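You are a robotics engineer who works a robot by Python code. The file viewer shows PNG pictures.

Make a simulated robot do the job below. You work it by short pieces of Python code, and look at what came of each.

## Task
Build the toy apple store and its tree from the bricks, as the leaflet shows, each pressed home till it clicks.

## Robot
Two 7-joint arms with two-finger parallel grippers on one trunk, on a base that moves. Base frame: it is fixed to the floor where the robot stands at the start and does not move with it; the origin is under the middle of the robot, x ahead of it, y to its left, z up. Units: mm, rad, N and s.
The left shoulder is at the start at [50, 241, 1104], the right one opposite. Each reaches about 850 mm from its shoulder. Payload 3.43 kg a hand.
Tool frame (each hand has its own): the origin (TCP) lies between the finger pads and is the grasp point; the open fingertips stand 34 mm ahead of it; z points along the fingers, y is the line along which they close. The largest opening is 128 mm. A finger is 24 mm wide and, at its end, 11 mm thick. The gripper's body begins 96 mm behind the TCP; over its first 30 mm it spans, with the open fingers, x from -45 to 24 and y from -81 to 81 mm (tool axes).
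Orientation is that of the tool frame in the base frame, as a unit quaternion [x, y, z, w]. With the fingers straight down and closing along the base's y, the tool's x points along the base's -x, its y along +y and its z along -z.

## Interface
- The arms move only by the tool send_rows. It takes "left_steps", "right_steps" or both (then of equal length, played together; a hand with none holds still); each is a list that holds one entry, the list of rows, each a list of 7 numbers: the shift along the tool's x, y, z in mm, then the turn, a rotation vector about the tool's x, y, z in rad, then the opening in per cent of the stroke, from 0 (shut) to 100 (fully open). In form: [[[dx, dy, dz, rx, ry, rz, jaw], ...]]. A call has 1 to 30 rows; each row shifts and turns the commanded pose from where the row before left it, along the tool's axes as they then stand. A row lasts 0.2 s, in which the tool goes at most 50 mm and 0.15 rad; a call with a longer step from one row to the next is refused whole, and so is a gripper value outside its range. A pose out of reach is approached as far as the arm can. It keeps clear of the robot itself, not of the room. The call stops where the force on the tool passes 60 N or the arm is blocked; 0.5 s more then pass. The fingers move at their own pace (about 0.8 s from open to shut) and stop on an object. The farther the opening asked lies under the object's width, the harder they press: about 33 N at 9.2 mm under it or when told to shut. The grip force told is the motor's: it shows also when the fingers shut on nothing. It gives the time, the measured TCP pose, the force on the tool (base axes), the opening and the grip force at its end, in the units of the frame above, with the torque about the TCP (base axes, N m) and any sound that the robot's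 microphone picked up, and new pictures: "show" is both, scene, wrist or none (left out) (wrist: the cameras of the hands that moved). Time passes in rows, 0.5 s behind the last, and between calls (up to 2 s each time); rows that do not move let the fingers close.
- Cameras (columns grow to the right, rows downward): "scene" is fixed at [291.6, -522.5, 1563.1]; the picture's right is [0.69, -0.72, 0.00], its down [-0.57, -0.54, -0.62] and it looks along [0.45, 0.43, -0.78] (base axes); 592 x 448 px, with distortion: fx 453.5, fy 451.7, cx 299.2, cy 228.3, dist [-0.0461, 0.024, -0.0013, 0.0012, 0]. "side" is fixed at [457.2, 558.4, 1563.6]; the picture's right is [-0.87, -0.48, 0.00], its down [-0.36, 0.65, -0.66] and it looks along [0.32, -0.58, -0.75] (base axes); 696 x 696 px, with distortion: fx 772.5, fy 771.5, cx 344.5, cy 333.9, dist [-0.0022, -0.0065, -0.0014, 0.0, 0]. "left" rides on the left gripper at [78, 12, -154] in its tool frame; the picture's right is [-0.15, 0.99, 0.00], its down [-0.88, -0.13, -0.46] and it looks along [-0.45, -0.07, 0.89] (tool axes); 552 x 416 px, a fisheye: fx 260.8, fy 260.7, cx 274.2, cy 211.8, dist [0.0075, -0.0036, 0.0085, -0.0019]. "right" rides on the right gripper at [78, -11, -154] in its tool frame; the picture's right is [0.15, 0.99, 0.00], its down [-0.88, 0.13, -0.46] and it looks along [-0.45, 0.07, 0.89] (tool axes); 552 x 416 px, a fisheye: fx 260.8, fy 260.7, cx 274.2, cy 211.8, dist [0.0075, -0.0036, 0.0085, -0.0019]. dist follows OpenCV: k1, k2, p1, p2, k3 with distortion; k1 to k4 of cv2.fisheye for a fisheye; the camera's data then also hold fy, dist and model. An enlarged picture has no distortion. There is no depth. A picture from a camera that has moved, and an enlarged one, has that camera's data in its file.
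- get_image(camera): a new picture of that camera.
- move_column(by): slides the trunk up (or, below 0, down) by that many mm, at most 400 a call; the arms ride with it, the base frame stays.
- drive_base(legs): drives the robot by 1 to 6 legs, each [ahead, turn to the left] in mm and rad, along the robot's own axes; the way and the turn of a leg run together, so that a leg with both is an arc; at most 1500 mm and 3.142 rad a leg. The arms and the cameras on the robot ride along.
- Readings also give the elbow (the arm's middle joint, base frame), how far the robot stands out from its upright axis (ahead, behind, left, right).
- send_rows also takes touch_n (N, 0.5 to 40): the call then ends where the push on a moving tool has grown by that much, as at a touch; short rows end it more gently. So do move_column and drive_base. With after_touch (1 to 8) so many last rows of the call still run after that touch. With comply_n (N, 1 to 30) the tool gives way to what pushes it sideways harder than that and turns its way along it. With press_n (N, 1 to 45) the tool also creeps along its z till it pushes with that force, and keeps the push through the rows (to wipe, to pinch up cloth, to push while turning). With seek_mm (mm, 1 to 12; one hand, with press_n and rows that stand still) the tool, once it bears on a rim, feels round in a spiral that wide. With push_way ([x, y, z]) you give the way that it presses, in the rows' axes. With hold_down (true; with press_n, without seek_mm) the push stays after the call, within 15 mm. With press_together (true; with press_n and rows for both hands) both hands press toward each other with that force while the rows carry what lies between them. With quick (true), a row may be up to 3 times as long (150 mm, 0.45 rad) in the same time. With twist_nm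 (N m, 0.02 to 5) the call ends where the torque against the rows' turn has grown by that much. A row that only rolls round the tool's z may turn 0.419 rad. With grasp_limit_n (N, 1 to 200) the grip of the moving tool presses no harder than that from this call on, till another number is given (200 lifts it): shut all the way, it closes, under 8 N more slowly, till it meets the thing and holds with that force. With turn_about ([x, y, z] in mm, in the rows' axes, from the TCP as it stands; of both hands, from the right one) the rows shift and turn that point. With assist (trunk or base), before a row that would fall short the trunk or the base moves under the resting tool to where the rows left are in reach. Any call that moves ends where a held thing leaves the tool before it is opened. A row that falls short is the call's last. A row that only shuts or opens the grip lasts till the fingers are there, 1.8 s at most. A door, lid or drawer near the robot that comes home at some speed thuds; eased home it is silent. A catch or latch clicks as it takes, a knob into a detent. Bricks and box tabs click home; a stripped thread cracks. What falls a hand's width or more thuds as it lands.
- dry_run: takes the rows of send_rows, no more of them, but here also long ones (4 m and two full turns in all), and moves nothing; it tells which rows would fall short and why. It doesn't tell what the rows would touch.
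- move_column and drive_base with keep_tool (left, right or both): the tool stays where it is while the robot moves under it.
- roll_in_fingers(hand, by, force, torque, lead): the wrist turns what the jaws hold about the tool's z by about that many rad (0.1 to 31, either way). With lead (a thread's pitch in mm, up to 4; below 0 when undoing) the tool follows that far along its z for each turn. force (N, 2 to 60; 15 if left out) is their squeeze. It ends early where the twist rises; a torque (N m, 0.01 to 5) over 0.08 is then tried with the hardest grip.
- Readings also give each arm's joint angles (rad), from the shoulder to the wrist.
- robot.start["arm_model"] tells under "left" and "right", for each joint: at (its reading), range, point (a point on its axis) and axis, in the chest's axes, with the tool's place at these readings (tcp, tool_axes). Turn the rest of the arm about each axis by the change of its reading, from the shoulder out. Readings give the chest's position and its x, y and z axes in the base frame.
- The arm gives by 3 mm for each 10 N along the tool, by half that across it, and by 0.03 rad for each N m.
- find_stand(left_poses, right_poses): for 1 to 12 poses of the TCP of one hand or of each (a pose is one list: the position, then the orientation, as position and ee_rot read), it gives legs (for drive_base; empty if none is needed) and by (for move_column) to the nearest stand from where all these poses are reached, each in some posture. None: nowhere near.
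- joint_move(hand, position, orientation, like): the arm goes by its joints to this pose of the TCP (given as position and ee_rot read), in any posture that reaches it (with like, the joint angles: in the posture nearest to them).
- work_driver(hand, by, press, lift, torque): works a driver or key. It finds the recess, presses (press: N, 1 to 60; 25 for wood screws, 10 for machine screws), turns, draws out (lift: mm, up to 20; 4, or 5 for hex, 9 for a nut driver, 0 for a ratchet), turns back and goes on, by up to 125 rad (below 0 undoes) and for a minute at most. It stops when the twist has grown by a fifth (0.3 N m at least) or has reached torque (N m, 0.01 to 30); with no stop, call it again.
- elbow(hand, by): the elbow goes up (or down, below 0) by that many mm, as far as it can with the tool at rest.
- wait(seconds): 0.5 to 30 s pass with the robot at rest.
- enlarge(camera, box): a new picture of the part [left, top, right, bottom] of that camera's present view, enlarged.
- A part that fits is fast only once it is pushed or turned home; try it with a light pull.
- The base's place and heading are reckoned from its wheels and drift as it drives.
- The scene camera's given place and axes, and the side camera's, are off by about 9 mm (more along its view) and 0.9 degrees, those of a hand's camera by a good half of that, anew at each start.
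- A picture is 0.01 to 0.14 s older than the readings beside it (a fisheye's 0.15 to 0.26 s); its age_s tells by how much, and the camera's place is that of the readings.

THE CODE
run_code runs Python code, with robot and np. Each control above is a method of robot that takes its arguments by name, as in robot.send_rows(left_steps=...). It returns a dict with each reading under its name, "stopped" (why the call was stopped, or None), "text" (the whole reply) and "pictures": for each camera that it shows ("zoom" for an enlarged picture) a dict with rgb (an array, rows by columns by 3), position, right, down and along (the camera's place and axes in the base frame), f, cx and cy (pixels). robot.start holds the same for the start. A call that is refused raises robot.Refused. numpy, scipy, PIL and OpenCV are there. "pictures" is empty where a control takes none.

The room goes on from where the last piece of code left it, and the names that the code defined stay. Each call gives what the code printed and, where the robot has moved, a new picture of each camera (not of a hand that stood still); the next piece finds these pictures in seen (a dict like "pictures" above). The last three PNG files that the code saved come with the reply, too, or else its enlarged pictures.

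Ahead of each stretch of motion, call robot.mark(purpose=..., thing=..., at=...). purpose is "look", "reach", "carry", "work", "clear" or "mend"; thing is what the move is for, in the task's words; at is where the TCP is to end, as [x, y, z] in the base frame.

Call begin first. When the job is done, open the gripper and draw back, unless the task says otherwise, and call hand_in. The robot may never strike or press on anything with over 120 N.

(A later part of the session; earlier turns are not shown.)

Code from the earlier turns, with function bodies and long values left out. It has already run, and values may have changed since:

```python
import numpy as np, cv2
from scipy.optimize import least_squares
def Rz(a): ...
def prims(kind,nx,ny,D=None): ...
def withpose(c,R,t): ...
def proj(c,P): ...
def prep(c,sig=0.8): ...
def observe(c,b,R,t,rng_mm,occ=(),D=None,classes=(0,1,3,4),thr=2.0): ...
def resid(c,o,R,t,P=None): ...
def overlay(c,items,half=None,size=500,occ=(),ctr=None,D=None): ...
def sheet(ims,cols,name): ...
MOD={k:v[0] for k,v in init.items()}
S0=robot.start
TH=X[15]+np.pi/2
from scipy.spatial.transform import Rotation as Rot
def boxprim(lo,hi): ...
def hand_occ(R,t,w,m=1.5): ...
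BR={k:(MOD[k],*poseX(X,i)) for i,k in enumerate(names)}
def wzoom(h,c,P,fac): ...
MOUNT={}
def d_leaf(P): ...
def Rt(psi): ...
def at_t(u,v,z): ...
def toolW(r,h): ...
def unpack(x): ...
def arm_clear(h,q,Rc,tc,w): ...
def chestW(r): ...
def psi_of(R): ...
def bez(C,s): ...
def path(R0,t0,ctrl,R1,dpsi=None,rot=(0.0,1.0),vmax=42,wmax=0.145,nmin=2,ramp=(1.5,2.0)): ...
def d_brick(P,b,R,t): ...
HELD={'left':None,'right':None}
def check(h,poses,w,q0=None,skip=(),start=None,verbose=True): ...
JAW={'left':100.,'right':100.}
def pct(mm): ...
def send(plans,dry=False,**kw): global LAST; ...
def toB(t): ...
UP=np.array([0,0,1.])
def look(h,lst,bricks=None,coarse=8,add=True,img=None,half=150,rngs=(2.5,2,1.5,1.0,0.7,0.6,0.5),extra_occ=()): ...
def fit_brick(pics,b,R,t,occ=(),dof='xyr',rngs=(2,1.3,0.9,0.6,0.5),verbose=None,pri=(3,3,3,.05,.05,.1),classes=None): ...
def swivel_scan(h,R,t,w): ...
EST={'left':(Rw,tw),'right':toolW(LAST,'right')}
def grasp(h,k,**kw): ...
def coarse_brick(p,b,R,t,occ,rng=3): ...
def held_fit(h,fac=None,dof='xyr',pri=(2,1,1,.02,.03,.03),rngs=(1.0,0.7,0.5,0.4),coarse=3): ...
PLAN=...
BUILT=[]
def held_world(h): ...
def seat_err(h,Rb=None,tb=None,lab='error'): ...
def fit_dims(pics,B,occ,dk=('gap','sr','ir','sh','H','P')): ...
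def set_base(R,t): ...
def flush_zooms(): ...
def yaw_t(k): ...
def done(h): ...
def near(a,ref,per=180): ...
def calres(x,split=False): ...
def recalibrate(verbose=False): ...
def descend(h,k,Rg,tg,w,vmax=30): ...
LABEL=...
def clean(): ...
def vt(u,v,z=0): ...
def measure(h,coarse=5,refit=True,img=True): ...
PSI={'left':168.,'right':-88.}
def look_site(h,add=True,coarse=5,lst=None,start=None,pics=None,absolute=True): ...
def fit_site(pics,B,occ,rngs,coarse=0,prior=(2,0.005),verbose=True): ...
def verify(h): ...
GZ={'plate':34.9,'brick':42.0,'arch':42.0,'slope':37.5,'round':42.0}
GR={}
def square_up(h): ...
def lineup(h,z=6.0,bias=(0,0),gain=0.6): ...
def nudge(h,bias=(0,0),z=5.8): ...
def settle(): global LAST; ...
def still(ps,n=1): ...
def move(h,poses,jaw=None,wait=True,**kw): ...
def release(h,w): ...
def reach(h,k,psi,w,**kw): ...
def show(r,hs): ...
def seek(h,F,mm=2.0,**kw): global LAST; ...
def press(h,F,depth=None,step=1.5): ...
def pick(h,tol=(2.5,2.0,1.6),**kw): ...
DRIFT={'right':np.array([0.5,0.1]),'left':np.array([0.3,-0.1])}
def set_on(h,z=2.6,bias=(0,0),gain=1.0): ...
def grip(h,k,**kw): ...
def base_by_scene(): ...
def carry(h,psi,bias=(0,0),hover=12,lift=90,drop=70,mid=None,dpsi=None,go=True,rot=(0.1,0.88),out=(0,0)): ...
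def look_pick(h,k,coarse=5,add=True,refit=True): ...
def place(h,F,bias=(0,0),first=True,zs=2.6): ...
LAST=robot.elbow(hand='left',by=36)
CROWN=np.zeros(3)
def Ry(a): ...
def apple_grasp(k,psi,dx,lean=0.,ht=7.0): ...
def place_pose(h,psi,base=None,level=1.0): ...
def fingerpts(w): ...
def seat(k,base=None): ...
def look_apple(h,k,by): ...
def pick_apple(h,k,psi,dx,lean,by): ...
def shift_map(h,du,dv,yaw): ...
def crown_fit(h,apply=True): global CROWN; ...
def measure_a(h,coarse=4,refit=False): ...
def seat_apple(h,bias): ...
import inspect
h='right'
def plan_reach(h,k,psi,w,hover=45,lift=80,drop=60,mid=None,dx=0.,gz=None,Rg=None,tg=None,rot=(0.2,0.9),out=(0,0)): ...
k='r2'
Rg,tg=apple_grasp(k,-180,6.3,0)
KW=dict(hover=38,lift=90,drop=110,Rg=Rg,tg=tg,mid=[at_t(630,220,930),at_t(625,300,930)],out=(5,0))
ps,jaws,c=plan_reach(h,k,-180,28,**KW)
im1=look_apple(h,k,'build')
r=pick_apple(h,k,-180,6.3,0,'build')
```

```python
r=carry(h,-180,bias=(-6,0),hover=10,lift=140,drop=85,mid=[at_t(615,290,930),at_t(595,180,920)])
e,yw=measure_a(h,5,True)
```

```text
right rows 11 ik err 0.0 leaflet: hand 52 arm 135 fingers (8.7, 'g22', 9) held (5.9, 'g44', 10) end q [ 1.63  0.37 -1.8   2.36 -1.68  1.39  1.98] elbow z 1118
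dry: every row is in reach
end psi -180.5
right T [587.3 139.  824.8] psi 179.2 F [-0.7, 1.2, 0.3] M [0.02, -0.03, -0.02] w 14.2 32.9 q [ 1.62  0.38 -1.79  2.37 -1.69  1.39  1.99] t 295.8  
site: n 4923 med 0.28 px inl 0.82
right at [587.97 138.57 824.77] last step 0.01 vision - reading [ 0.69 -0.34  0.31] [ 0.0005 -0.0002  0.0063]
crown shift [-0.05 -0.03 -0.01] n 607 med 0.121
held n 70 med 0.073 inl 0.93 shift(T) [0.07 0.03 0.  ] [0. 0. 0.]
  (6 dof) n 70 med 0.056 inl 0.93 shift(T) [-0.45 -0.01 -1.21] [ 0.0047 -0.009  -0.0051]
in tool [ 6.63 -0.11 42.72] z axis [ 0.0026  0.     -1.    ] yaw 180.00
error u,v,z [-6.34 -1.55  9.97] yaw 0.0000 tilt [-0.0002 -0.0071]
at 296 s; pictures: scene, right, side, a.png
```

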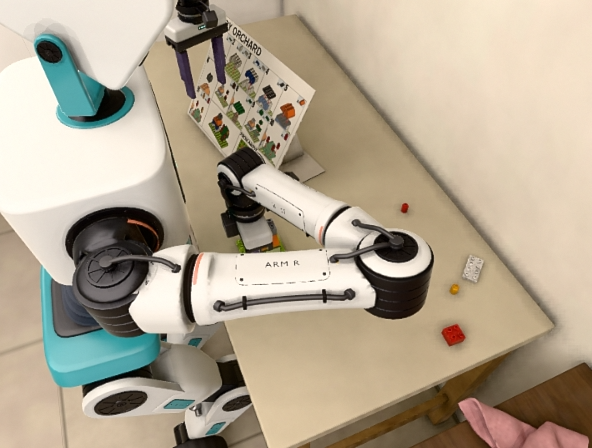

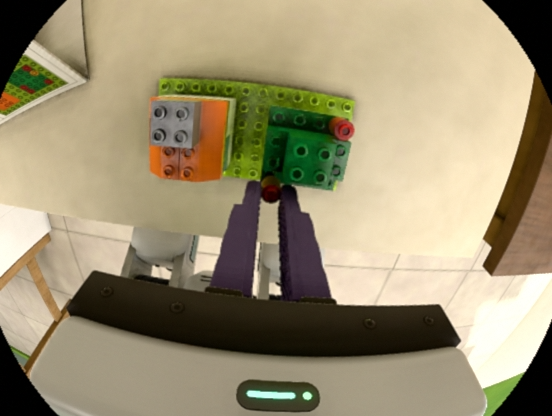

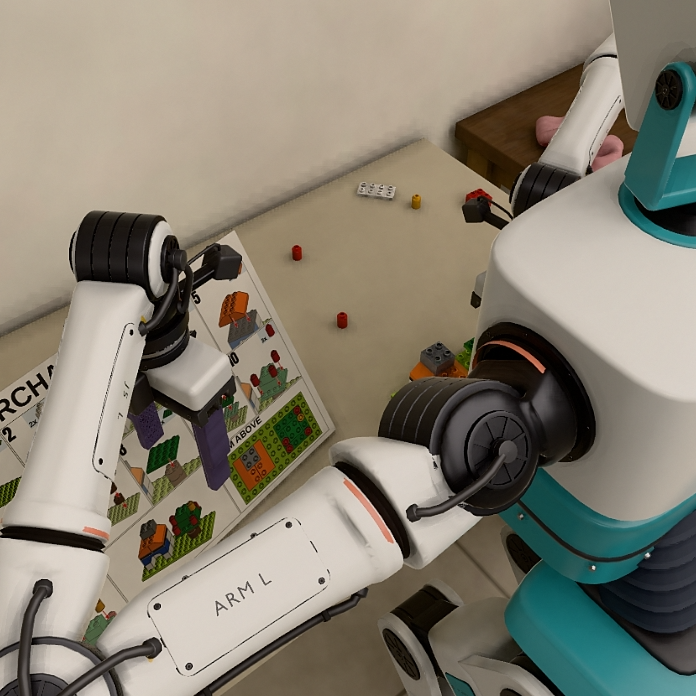

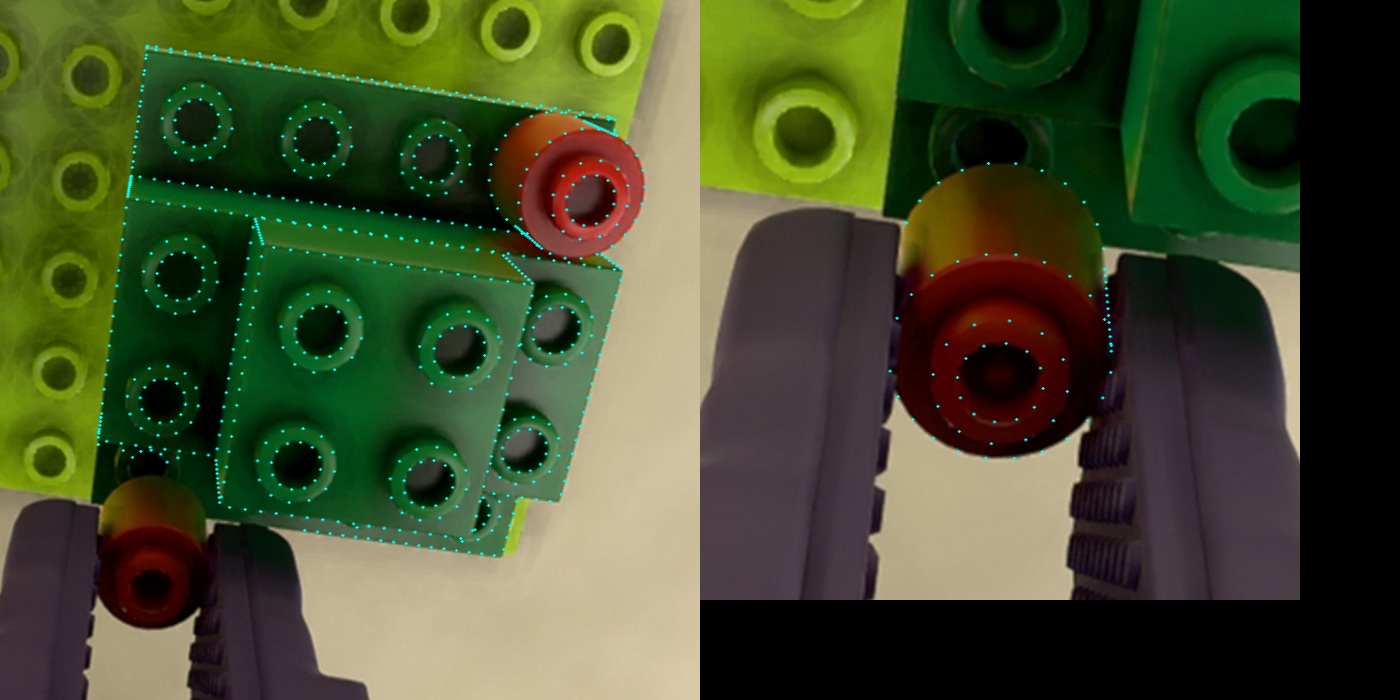

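```python
e=seat_apple(h,(-0.25,0))
```

```text
error u,v,z [-6.34 -1.55  9.97] yaw 0.0000 tilt [-0.0002 -0.0071]
right T [593.9 141.3 820.5] psi 179.2 F [0.0, 0.3, -0.2] M [0.0, 0.05, -0.01] w 14.2 33.0 q [ 1.61  0.38 -1.8   2.34 -1.7   1.39  1.96] t 297.1  
site: n 4872 med 0.28 px inl 0.84
right at [594.52 140.6  820.45] last step 0.00 vision - reading [ 0.93 -0.57 -0.11] [ 0.0005 -0.0002  0.0061]
crown shift [-0.07 -0.06 -0.06] n 566 med 0.106
error u,v,z [0.28 0.55 5.71] yaw 0.0000 tilt [-0.0001 -0.0072]
right T [593.6 139.7 817.8] psi 179.3 F [-0.3, 0.1, 5.5] M [0.04, -0.03, 0.03] w 14.2 33.0 q [ 1.61  0.38 -1.8   2.34 -1.7   1.39  1.97] t 298.5  
heard while waiting: pop
force [-0.93, 0.76, 6.1]
site: n 4727 med 0.47 px inl 0.66
right at [594.5  139.31 819.67] last step 0.13 vision - reading [ 0.95 -0.43  1.91] [0.0076 0.0064 0.0057]
crown shift [-0.11  0.39  1.28] n 544 med 0.156
error u,v,z [ 0.05 -1.09  3.6 ] yaw 0.0000 tilt [ 0.0073 -0.008 ]
right T [592.2 141.1 817.2] psi 179.1 F [0.6, -1.0, 3.7] M [-0.07, -0.01, -0.04] w 14.2 33.2 q [ 1.61  0.37 -1.8   2.34 -1.7   1.39  1.97] t 299.7  
force [0.78, -1.06, 3.45]
site: n 4724 med 0.36 px inl 0.76
right at [594.23 140.75 818.05] last step 0.18 vision - reading [ 2.03 -0.37  0.9 ] [0.0038 0.0022 0.0087]
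crown shift [-0.1   0.15 -0.04] n 467 med 0.152
error u,v,z [ 0.09 -0.14  2.06] yaw 0.0000 tilt [ 0.0022 -0.0003]
at 300 s; pictures: scene, right, side, a.png
```

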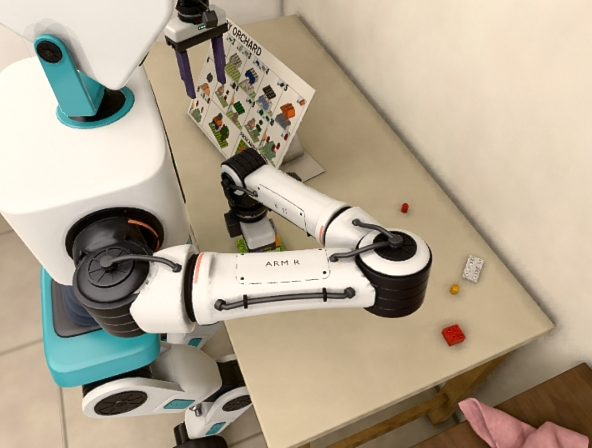

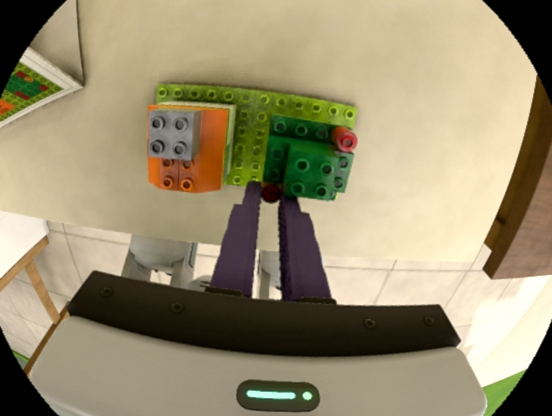

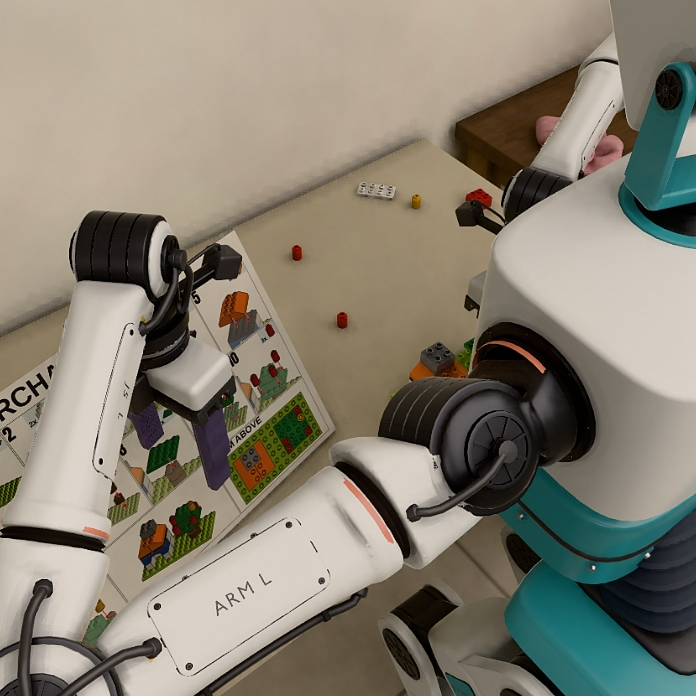

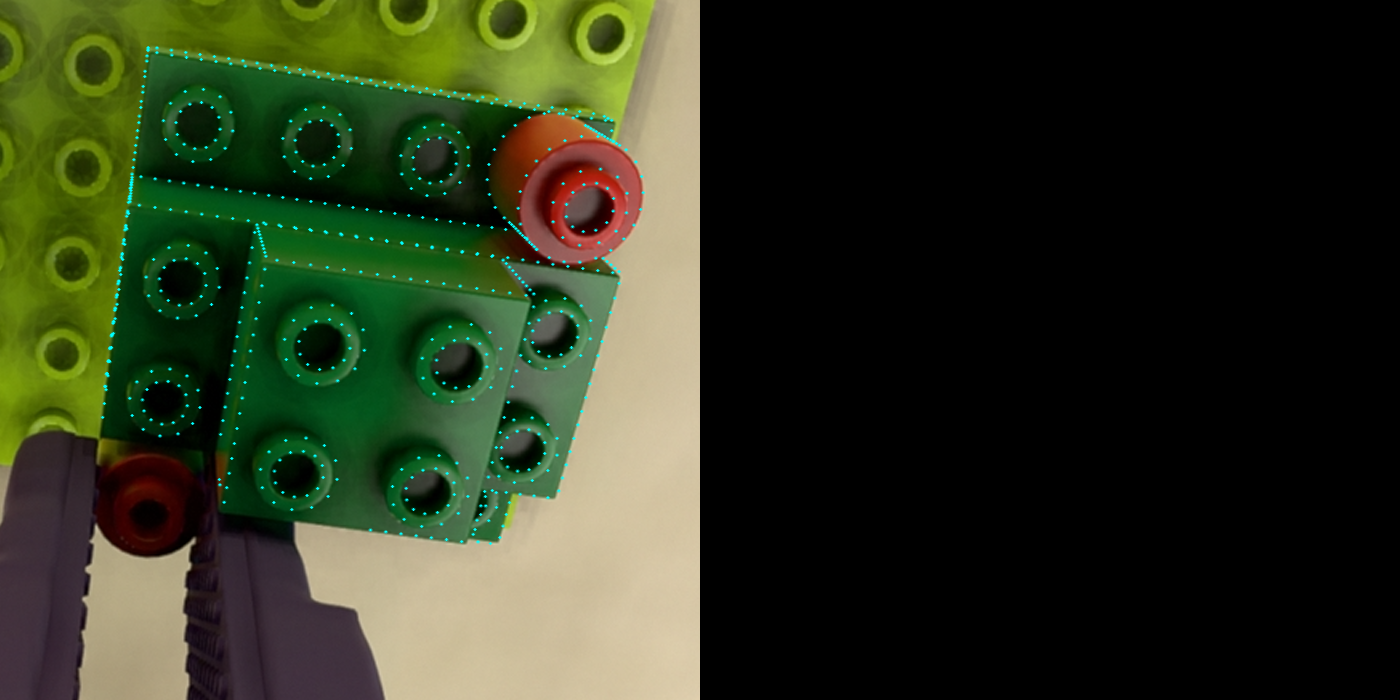

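```python
CROWN_BAD=CROWN.copy()
CROWN=CROWN-BR['base'][1].T@vt(-0.21,0.54,1.24); set_base(*BR['base'][1:]); print(CROWN)
TREE=['br2','br1','g44','g24','g22','r1']
def group_fit(PP,G,occ,T0=None,rngs=(2,1.4,1.0,0.7,0.5,0.4),cen=None,pri=(3,3,3,.1,.1,.1)):
    cen=BR['g44'][2] if cen is None else cen; x=np.zeros(6) if T0 is None else T0.copy()
    def pose(j,x):
        Q=Rot.from_rotvec(x[3:]).as_matrix(); return Q@BR[j][1],cen+Q@(BR[j][2]-cen)+x[:3]
    for p in PP: prep(p)
    for rng in rngs:
        O=[(p,j,observe(p,MOD[j],*pose(j,x),rng,occ+[(prims(*MOD[i]),*pose(i,x)) for i in G if i!=j],classes=(0,1,3,4) if rng<1.2 else (0,1,4))) for j in G for p in PP]
        O=[a for a in O if a[2] is not None and len(a[2]['idx'])>3]
        s=least_squares(lambda v:np.concatenate([resid(p,o,*pose(j,v))/max(0.12,0.2*rng) for p,j,o in O]+[v/np.array(pri)]),x,loss='cauchy',x_scale=[1,1,1,.03,.03,.03]); x=s.x
    print('group shift',(Rz(TH).T@x[:3]).round(2),'rot',(Rz(TH).T@x[3:]).round(4),'n',len(s.fun),'med %.3f'%(np.median(abs(s.fun))*0.12))
    return x,{j:(MOD[j],*pose(j,x)) for j in G}
def look_tree(h,G=None,T0=None):
    R,t=EST[h]; Rc,tc=R@MOUNT[h][0],R@MOUNT[h][1]+t; c=withpose(S0['pictures'][h],Rc,tc); Rb,tb=BR['base'][1:]
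    PP=[withpose(wzoom(h,c,P,f),Rc,tc) for P,f in [(tb+Rb@[0,0,30],2.0),(tb+Rb@[-48,0,30],3.2),(tb+Rb@[48,10,12],3.2),(BR['g24'][2]+UP*15,3.8)]]; clean()
    B={k:BR[k] for k in ['base']+BUILT if k not in TREE}
    def occs(R,t,m):
        occ=hand_occ(R,t,LAST[h+'_grip_width'],m)
        if HELD[h]: occ.append((boxprim((-10,-10,-1.5),(10,10,25)),R@HELD[h][1],R@HELD[h][2]+t))
        return occ
    big=[(boxprim((-35,-35,-2),(35,35,10)),*BR['g44'][1:]),(boxprim((-35,-19,-2),(35,19,26)),*BR['g24'][1:]),(boxprim((-19,-19,-2),(19,19,26)),*BR['g22'][1:]),(boxprim((-11,-11,-2),(11,11,26)),*BR['r1'][1:])]
    for it,rngs in enumerate([(1.6,1.2,1.0),(1.0,1.0),(1.0,0.8),(0.8,0.6),(0.5,0.4),(0.5,0.4)]):
        Rc,tc,_=fit_site(PP[:3],B,occs(R,t,1.5)+big,rngs,0,prior=(3,0.01),verbose=it==5)
        PP=[withpose(p,Rc,tc) for p in PP]; R=Rc@MOUNT[h][0].T; t=tc-R@MOUNT[h][1]
    Rr,tr=toolW(LAST,h); print(h,'at',(Rz(TH).T@t).round(2),'vision - reading',(Rz(TH).T@(t-tr)).round(2),(Rz(TH).T@Rot.from_matrix(R@Rr.T).as_rotvec()).round(4))
    EST[h]=(R,t); G=G or [j for j in BUILT if PLAN[j][0]>6 and PLAN[j][2]>40]
    x,P=group_fit(PP[3:],G,occs(R,t,1.2),T0)
    im=overlay(PP[3],list(P.values()),half=48,size=800,occ=occs(R,t,1.2)+[(prims(*v[0]),*v[1:]) for v in P.values()],ctr=BR['g24'][2]+UP*15)
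    im0=overlay(PP[0],list(B.values()),half=110,size=800,occ=occs(R,t,1.2)+big+[(prims(*MOD[j]),*BR[j][1:]) for j in BUILT],ctr=tb+UP*30)
    sheet([im,im0],2,'a.png'); return x,P,PP
x,P,PP=look_tree(h)
print('apple rel. tilted seat')
Q=Rot.from_rotvec(x[3:]).as_matrix(); cen=BR['g44'][2]; ts=cen+Q@(seat('r2')[1]-cen)+x[:3]
print((Rz(TH).T@(held_world(h)[1]-ts)).round(2), (Rz(TH).T@(ts-seat('r2')[1])).round(2))
```

```text
[0.33990648 0.11992834 0.03054799]
site: n 3415 med 0.25 px inl 0.84
right at [593.93 141.07 817.65] vision - reading [ 1.73 -0.05  0.49] [ 0.0014 -0.0006  0.0078]
group shift [-0.3   0.35  0.5 ] rot [-0.0171 -0.0187 -0.0003] n 540 med 0.081
apple rel. tilted seat
[0.11 0.15 3.27] [-0.4   0.46 -0.36]
at 300 s; pictures: a.png
```

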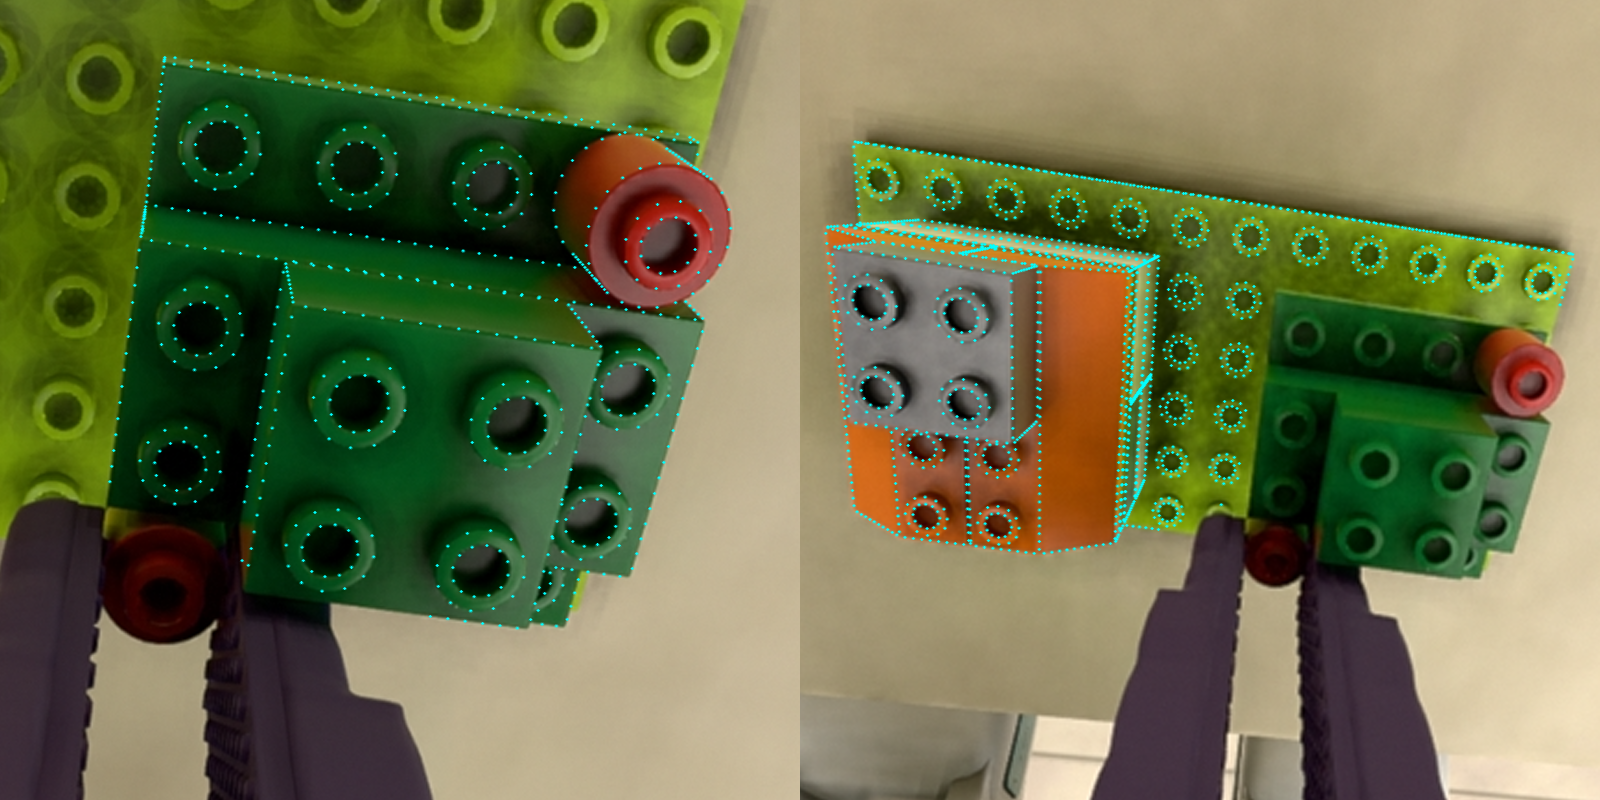

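```python
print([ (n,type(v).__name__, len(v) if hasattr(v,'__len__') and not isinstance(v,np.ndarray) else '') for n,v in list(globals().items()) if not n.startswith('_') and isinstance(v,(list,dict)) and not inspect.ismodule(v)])
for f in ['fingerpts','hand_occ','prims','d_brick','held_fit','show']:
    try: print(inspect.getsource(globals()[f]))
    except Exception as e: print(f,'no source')
F=fingerpts(14.4); 
for z in sorted(set(F[:,2].round(1)))[::-1][:12]:
    s=F[np.abs(F[:,2]-z)<0.06]; print(z,s[:,0].min(),s[:,0].max(),np.abs(s[:,1]).min(),np.abs(s[:,1]).max())
print(DRIFT)
print(LAST['text'])
```

```text
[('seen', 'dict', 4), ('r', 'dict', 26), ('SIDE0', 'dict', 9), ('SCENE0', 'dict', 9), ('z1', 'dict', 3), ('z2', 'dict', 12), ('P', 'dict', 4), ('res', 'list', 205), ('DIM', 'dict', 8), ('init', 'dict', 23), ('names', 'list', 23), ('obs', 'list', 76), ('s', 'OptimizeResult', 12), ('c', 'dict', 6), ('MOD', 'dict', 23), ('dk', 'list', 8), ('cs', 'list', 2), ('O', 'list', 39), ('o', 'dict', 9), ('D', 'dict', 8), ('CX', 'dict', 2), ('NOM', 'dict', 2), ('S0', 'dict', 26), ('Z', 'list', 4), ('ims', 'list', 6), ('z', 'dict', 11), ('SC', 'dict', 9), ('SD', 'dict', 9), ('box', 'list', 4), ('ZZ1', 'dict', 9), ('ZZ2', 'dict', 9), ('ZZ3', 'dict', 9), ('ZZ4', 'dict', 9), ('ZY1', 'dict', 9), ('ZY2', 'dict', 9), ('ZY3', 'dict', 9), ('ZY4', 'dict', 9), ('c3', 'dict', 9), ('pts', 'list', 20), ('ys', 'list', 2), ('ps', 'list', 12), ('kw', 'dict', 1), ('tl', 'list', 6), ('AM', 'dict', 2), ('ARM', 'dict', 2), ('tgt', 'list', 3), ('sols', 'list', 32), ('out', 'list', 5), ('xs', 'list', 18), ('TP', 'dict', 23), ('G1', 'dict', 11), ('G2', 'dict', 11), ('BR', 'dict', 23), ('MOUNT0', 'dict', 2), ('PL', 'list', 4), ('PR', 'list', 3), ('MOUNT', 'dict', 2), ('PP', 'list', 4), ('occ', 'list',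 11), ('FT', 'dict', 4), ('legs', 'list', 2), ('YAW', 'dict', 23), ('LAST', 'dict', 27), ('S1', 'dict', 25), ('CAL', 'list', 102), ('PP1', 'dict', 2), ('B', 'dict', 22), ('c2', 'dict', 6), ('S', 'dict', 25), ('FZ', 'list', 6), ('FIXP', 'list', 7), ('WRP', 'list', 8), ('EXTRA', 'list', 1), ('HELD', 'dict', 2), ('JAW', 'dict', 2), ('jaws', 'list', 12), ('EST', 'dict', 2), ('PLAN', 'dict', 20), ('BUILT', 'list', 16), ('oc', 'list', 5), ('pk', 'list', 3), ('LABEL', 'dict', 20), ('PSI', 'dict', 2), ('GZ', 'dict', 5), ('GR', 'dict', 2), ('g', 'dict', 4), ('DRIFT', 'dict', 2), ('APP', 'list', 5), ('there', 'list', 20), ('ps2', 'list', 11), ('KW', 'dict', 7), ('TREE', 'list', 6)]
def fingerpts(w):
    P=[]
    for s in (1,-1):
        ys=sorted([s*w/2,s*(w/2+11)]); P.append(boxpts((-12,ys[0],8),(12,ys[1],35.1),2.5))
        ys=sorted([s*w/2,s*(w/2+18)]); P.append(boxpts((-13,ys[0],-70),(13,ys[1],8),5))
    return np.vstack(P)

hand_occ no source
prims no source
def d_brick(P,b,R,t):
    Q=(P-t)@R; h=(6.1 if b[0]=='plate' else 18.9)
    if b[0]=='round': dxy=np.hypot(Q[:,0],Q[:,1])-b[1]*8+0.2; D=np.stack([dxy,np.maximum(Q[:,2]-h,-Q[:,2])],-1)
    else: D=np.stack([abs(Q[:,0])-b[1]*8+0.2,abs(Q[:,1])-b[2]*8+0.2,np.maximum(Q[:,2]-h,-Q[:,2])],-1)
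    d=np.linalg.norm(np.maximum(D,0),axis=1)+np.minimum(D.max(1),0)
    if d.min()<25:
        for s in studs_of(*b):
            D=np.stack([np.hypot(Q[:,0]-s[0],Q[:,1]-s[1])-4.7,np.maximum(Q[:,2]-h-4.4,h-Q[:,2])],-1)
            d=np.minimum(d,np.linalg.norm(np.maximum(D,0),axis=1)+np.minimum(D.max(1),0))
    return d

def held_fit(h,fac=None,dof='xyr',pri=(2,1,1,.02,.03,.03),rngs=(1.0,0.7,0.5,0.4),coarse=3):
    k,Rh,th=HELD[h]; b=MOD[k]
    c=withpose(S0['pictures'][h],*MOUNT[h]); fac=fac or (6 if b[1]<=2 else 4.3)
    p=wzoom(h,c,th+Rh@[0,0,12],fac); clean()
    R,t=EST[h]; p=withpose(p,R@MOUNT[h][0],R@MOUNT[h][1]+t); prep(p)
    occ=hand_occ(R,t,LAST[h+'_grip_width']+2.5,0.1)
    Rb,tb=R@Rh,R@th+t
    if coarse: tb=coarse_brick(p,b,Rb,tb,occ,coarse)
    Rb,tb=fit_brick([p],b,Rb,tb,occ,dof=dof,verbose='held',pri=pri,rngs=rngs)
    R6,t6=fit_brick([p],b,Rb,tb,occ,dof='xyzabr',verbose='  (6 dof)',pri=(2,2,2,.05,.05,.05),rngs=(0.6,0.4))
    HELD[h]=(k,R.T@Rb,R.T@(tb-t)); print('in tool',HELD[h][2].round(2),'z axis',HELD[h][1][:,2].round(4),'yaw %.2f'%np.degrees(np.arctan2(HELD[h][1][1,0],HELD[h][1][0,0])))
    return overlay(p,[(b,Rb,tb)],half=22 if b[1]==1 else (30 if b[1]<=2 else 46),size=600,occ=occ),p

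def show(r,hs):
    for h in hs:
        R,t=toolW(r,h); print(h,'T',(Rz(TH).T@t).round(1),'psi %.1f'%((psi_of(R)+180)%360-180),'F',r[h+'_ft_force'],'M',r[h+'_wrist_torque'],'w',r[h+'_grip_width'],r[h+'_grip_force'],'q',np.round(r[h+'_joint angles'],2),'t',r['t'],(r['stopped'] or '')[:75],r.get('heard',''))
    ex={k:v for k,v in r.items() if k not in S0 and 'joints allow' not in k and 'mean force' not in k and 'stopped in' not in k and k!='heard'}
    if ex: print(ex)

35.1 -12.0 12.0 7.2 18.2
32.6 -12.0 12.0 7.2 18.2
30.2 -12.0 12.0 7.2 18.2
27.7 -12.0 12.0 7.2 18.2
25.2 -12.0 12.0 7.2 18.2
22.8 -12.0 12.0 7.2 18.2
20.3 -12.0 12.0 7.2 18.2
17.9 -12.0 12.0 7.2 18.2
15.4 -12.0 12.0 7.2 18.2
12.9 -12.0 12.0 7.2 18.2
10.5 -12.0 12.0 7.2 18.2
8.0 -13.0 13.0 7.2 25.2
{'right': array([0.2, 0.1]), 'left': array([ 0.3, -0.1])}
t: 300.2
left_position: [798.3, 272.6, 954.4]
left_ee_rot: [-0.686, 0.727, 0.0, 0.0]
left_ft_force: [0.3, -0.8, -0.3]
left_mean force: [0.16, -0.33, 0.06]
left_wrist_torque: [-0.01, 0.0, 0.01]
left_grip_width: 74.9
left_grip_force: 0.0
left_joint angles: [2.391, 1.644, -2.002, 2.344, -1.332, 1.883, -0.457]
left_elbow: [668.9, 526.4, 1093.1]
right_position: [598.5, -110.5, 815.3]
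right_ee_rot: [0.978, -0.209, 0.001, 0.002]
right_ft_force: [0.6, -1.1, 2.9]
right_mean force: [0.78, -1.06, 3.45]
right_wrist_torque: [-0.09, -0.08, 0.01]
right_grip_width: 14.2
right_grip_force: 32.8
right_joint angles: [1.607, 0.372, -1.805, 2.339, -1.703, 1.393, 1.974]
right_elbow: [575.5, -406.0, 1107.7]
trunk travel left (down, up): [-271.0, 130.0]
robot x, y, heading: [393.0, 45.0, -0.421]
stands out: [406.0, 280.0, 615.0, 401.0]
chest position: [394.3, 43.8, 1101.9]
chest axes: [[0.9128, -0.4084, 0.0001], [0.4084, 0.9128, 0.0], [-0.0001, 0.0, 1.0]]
at 300 s; pictures: none, as the robot has not moved
```

```python
R0,t0=EST[h]; inw=vt(0.707,-0.707)
ps=[(R0,t0+inw*min(0.4,0.2*i)-UP*0.38*i) for i in range(1,13)]
robot.mark(purpose='work',thing=LABEL['r2'],at=toB(ps[-1][1]))
r=move(h,ps,touch_n=4.5,wait=False); print('HEARD',r.get('heard'))
x,P,PP=look_tree(h,T0=x)
Q=Rot.from_rotvec(x[3:]).as_matrix(); ts=cen+Q@(seat('r2')[1]-cen)+x[:3]
print('apple rel. tilted seat',(Rz(TH).T@(held_world(h)[1]-ts)).round(2))
```

```text
right T [592.1 141.1 815.3] psi 179.1 F [-0.1, 0.0, -0.3] M [-0.02, -0.02, -0.03] w 14.2 33.3 q [ 1.6   0.37 -1.81  2.34 -1.71  1.39  1.97] t 302.9 stopped in row 11 (right hand): the force on the tool changed by as much as 
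HEARD None
site: n 3404 med 0.27 px inl 0.84
right at [593.98 141.07 815.02] vision - reading [ 1.86 -0.01 -0.24] [ 0.0011 -0.0017  0.0091]
group shift [-0.39  0.46  0.32] rot [-0.0186 -0.022  -0.0003] n 541 med 0.083
apple rel. tilted seat [0.13 0.09 0.91]
at 303 s; pictures: scene, side, a.png
```

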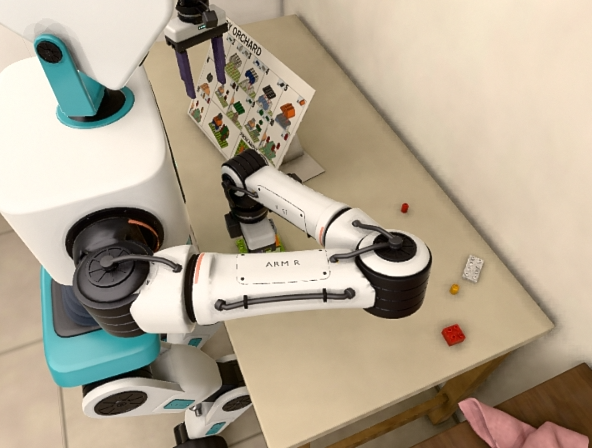

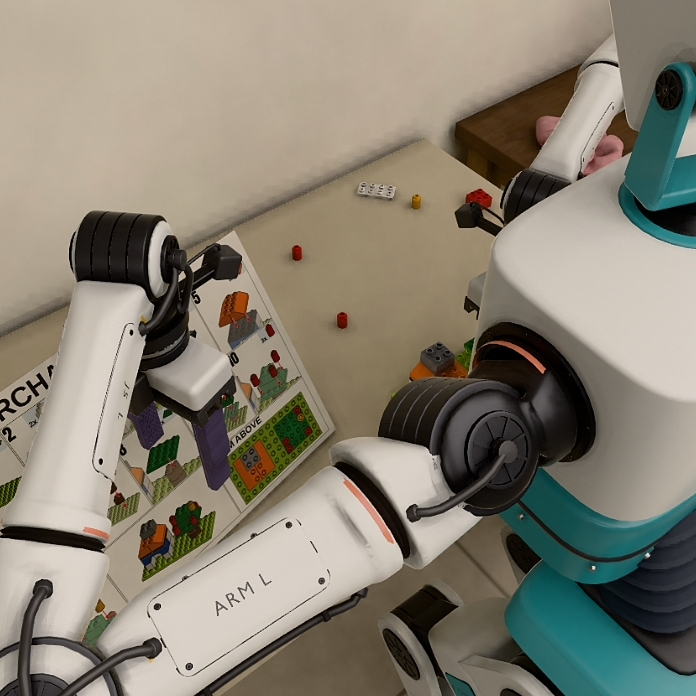

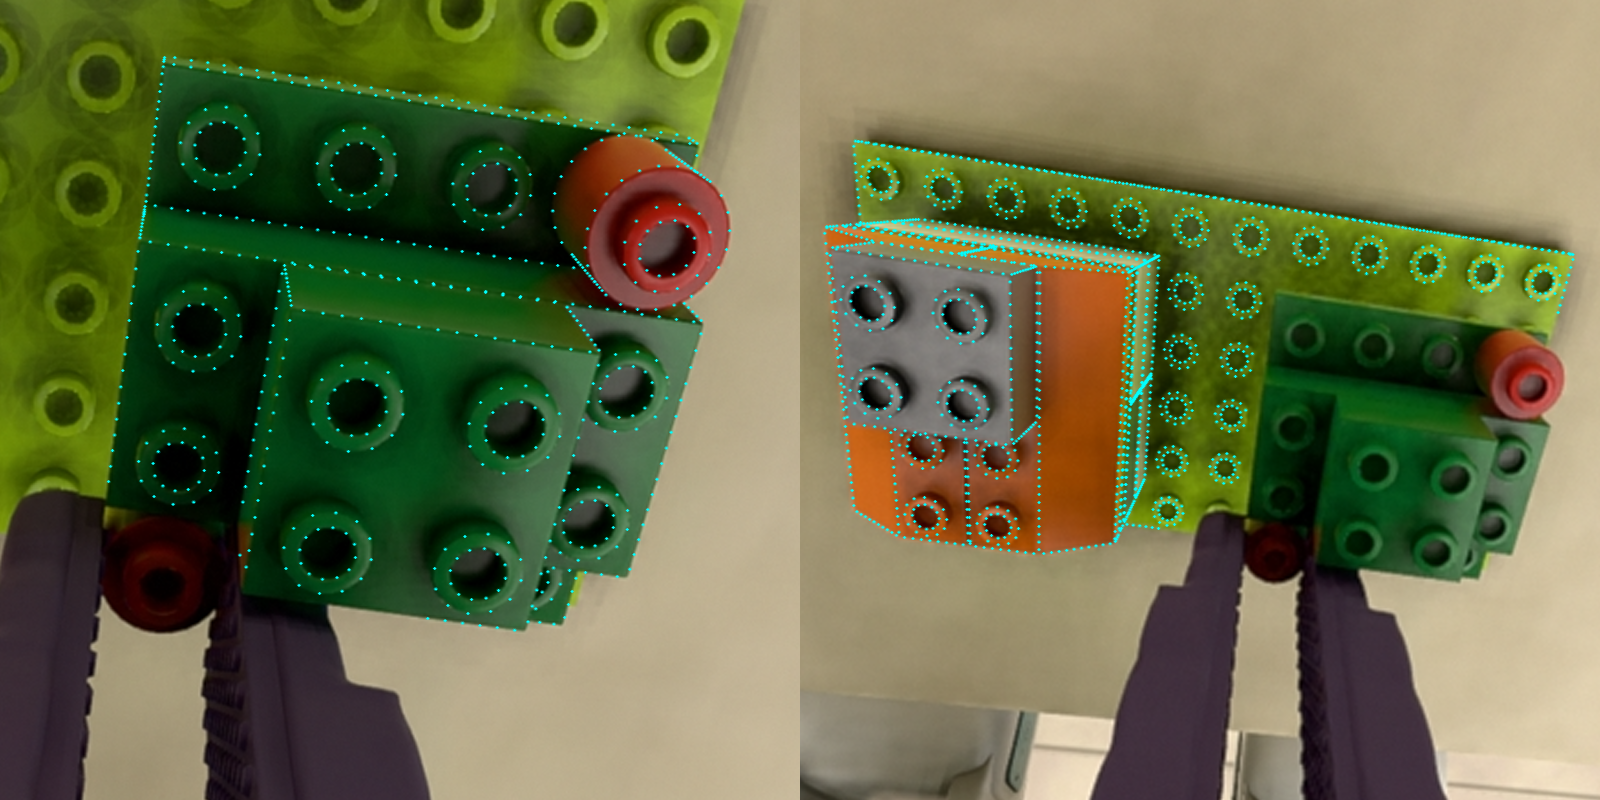

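```python
R0,t0=EST[h]
ps=[(R0,t0+inw*min(0.3,0.1*i)-UP*d) for i,d in enumerate([0.8,1.5,2.0,2.4,2.8,3.2,3.55,3.9,4.2],1)]
robot.mark(purpose='work',thing=LABEL['r2'],at=toB(t0-UP*0.9))
r=move(h,ps,touch_n=10.5,wait=False); print('HEARD',r.get('heard'),r['stopped'])
x,P,PP=look_tree(h,T0=x)
Q=Rot.from_rotvec(x[3:]).as_matrix(); ts=cen+Q@(seat('r2')[1]-cen)+x[:3]
print('apple rel. tilted seat',(Rz(TH).T@(held_world(h)[1]-ts)).round(2))
```

```text
right T [592.2 141.1 815.2] psi 179.3 F [-1.1, 0.5, 9.1] M [-0.08, -0.05, -0.04] w 14.2 32.8 q [ 1.6   0.37 -1.81  2.34 -1.71  1.39  1.97] t 304.9  
HEARD None None
site: n 3409 med 0.26 px inl 0.84
right at [593.84 141.19 814.93] vision - reading [ 1.63  0.06 -0.23] [0.0034 0.002  0.0041]
group shift [-0.42  0.53  0.39] rot [-0.0211 -0.0231 -0.0008] n 541 med 0.077
apple rel. tilted seat [0.13 0.08 0.86]
at 305 s; pictures: scene, side, a.png
```

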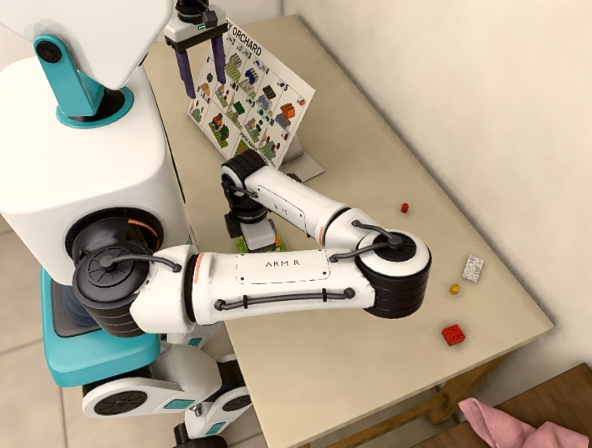

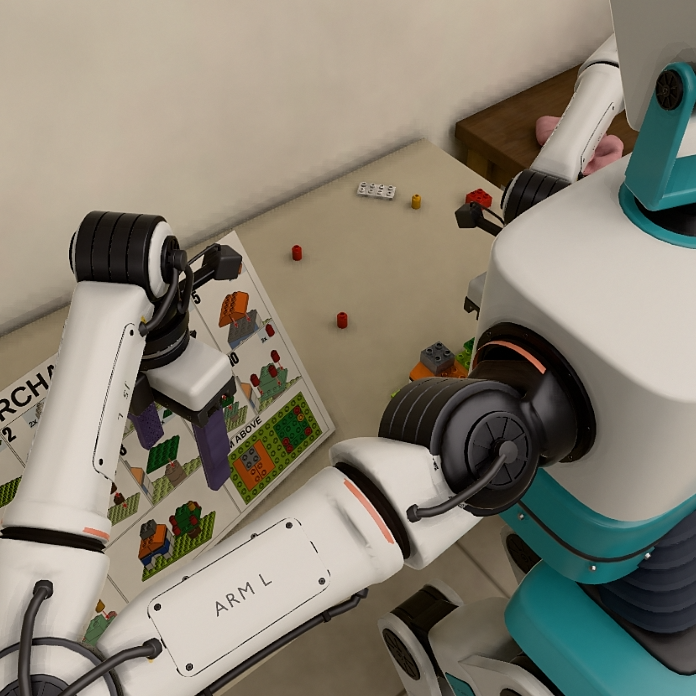

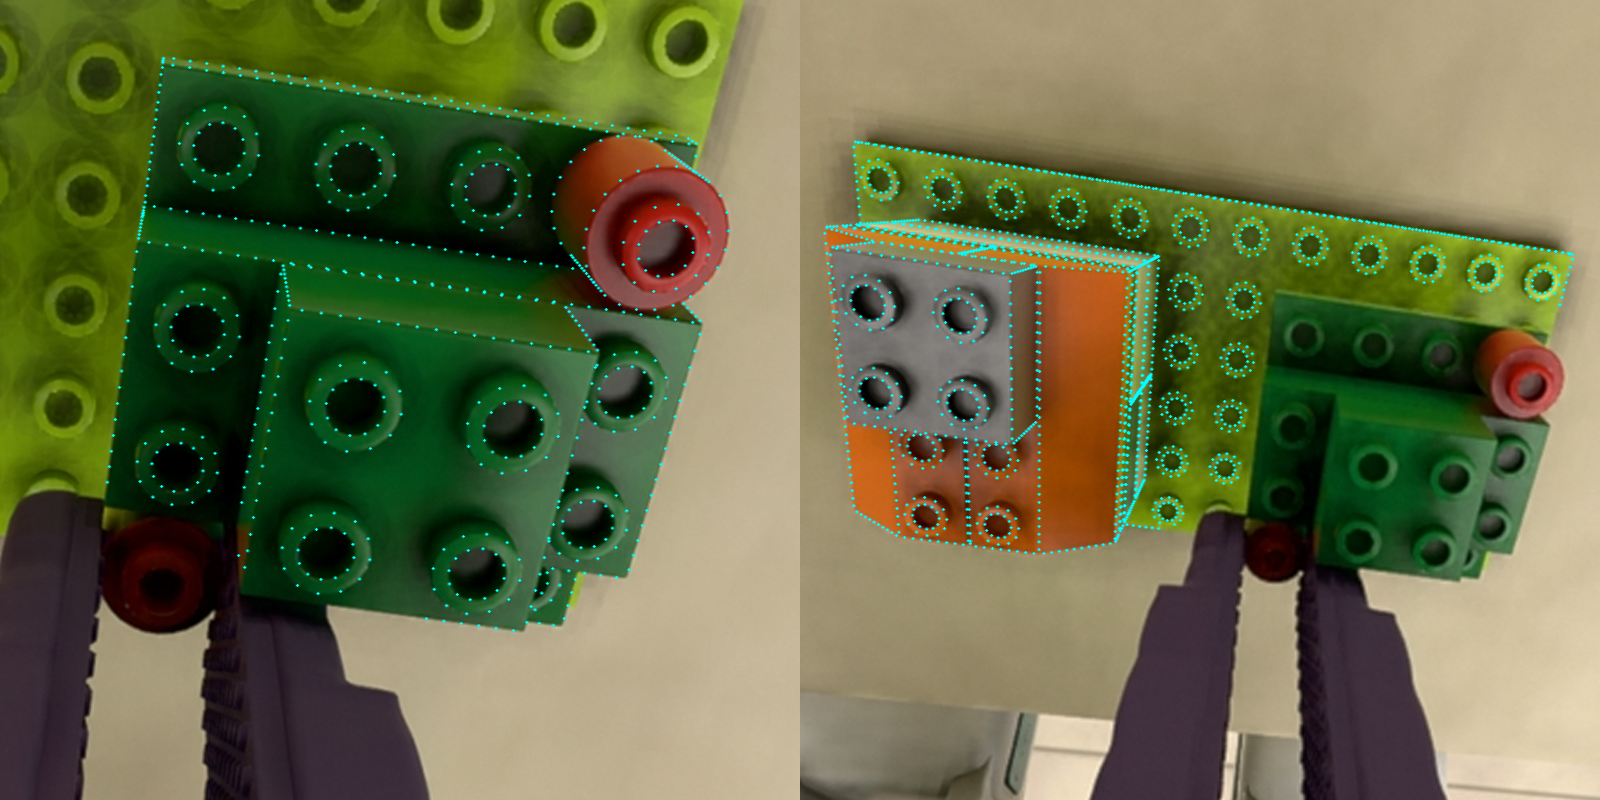

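```python
g=robot.get_image(camera='left')['pictures']['left']
from PIL import Image
Rl,tl=toolW(LAST,'left'); cl=withpose(S0['pictures']['left'],Rl@MOUNT['left'][0],Rl@MOUNT['left'][1]+tl)
print((Rz(TH).T@cl['position']).round(0), proj(cl,np.array([seat('r2')[1]])))
pz=wzoom('left',cl,seat('r2')[1]+UP*10,6); clean()
Image.fromarray(g['rgb']).resize((1104,832),Image.LANCZOS).save('b.png')
im=Image.fromarray(pz['rgb']); print(im.size); im.resize((im.size[0]*2,im.size[1]*2),Image.LANCZOS).save('a.png')
```

```text
[ 645.  489. 1113.] [[ 356.02782643 -114.07709465]]
(552, 552)
at 305 s; pictures: b.png, a.png
```

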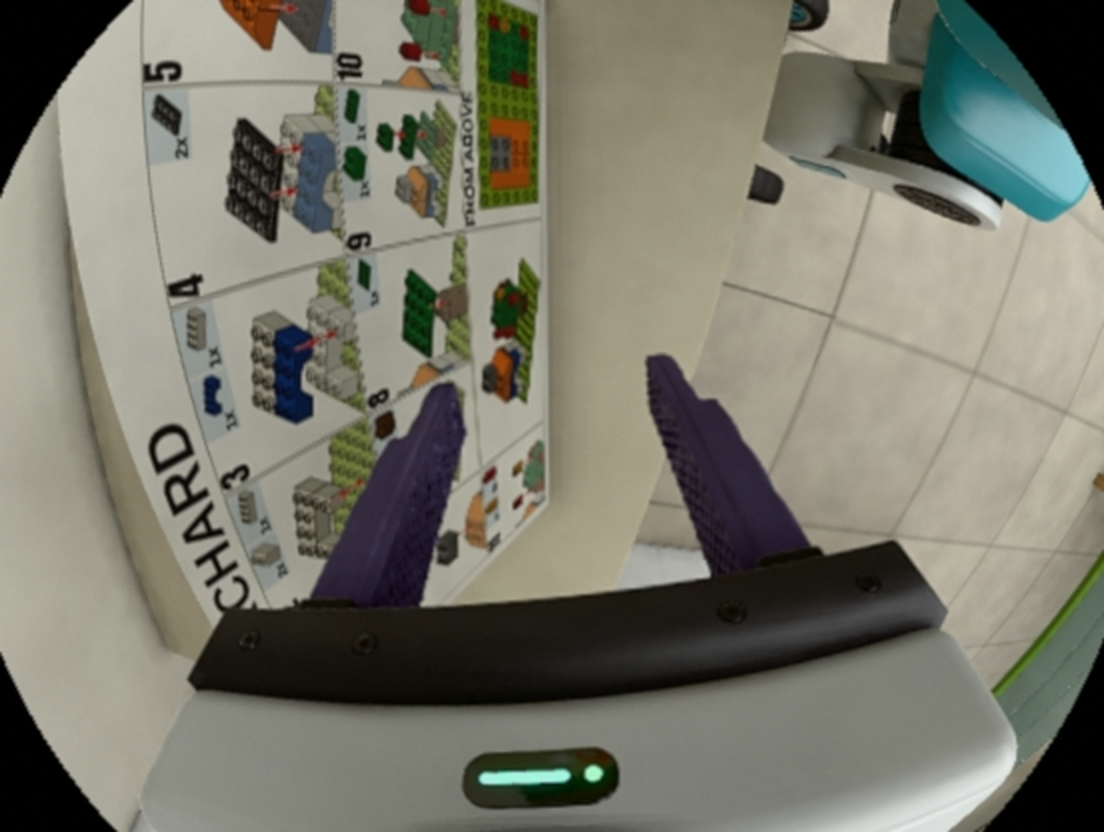

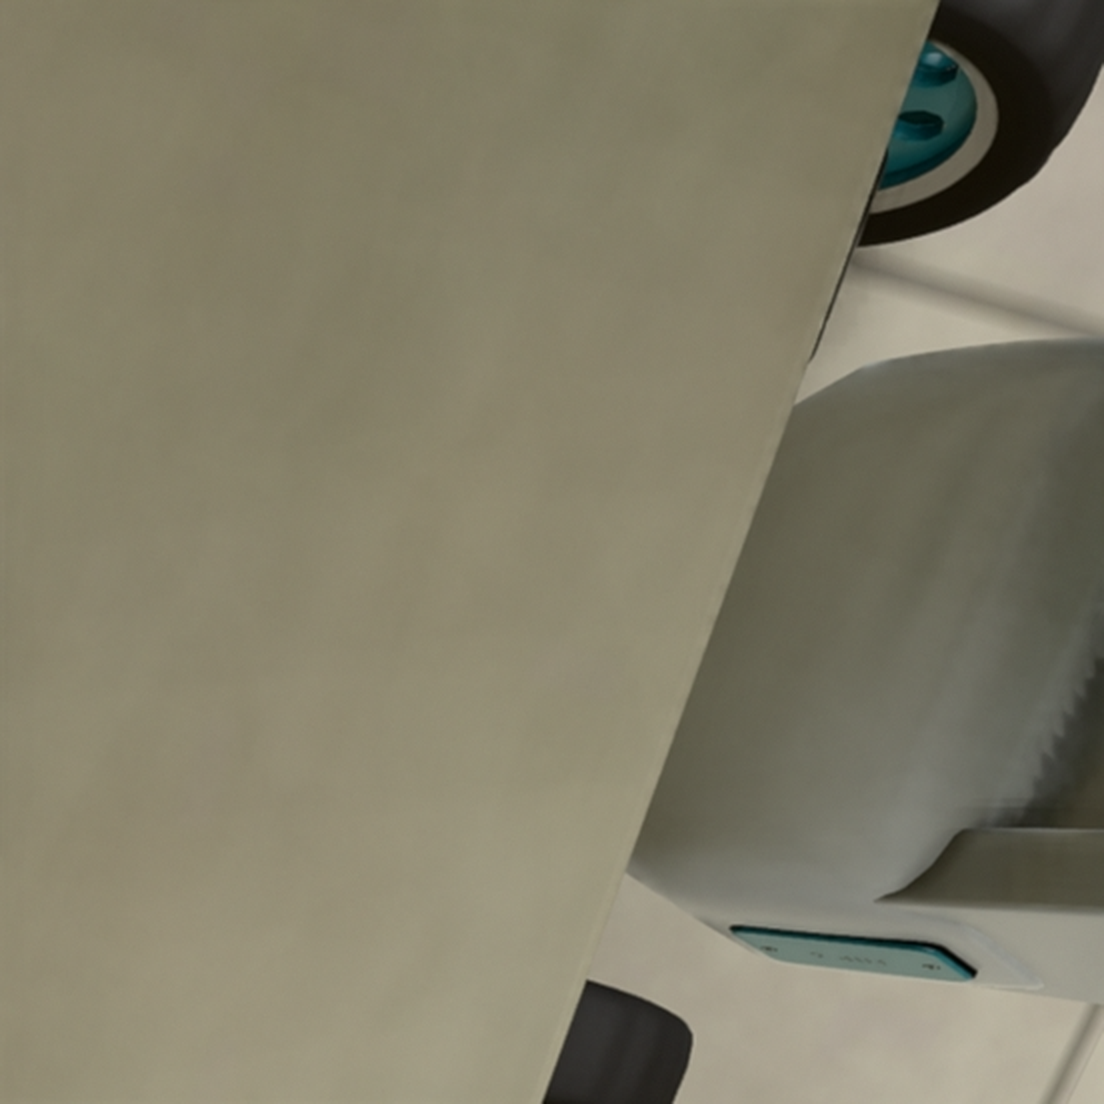

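```python
R,t=EST[h]; Rc,tc=R@MOUNT[h][0],R@MOUNT[h][1]+t
p=withpose(wzoom(h,withpose(S0['pictures'][h],Rc,tc),held_world(h)[1]+UP*25+vt(0,-6),6),Rc,tc); clean()
a=p['rgb'].astype(float)/255; a=np.clip(a*1.6,0,1)**0.6
im=Image.fromarray((a*255).astype(np.uint8)).resize((1104,1104),Image.LANCZOS)
from PIL import ImageDraw
d=ImageDraw.Draw(im); Rb,tb=held_world(h)
for rad,zz in [(7.8,18.9),(4.7,23.3),(3.2,23.3)]:
    an=np.linspace(0,2*np.pi,30); W=np.stack([rad*np.cos(an),rad*np.sin(an),0*an+zz],-1)@Rb.T+tb
    for u_,v_ in proj(p,W)*2+0.5: d.ellipse([u_-1.5,v_-1.5,u_+1.5,v_+1.5],fill=(0,255,255))
for s_ in (1,-1):
    W=np.array([[12,s_*8.4,z_] for z_ in np.arange(35,-30,-3.)])@R.T+t
    for u_,v_ in proj(p,W)*2+0.5: d.ellipse([u_-2,v_-2,u_+2,v_+2],fill=(255,255,0))
im.save('a.png')
```

```text
at 305 s; pictures: a.png
```

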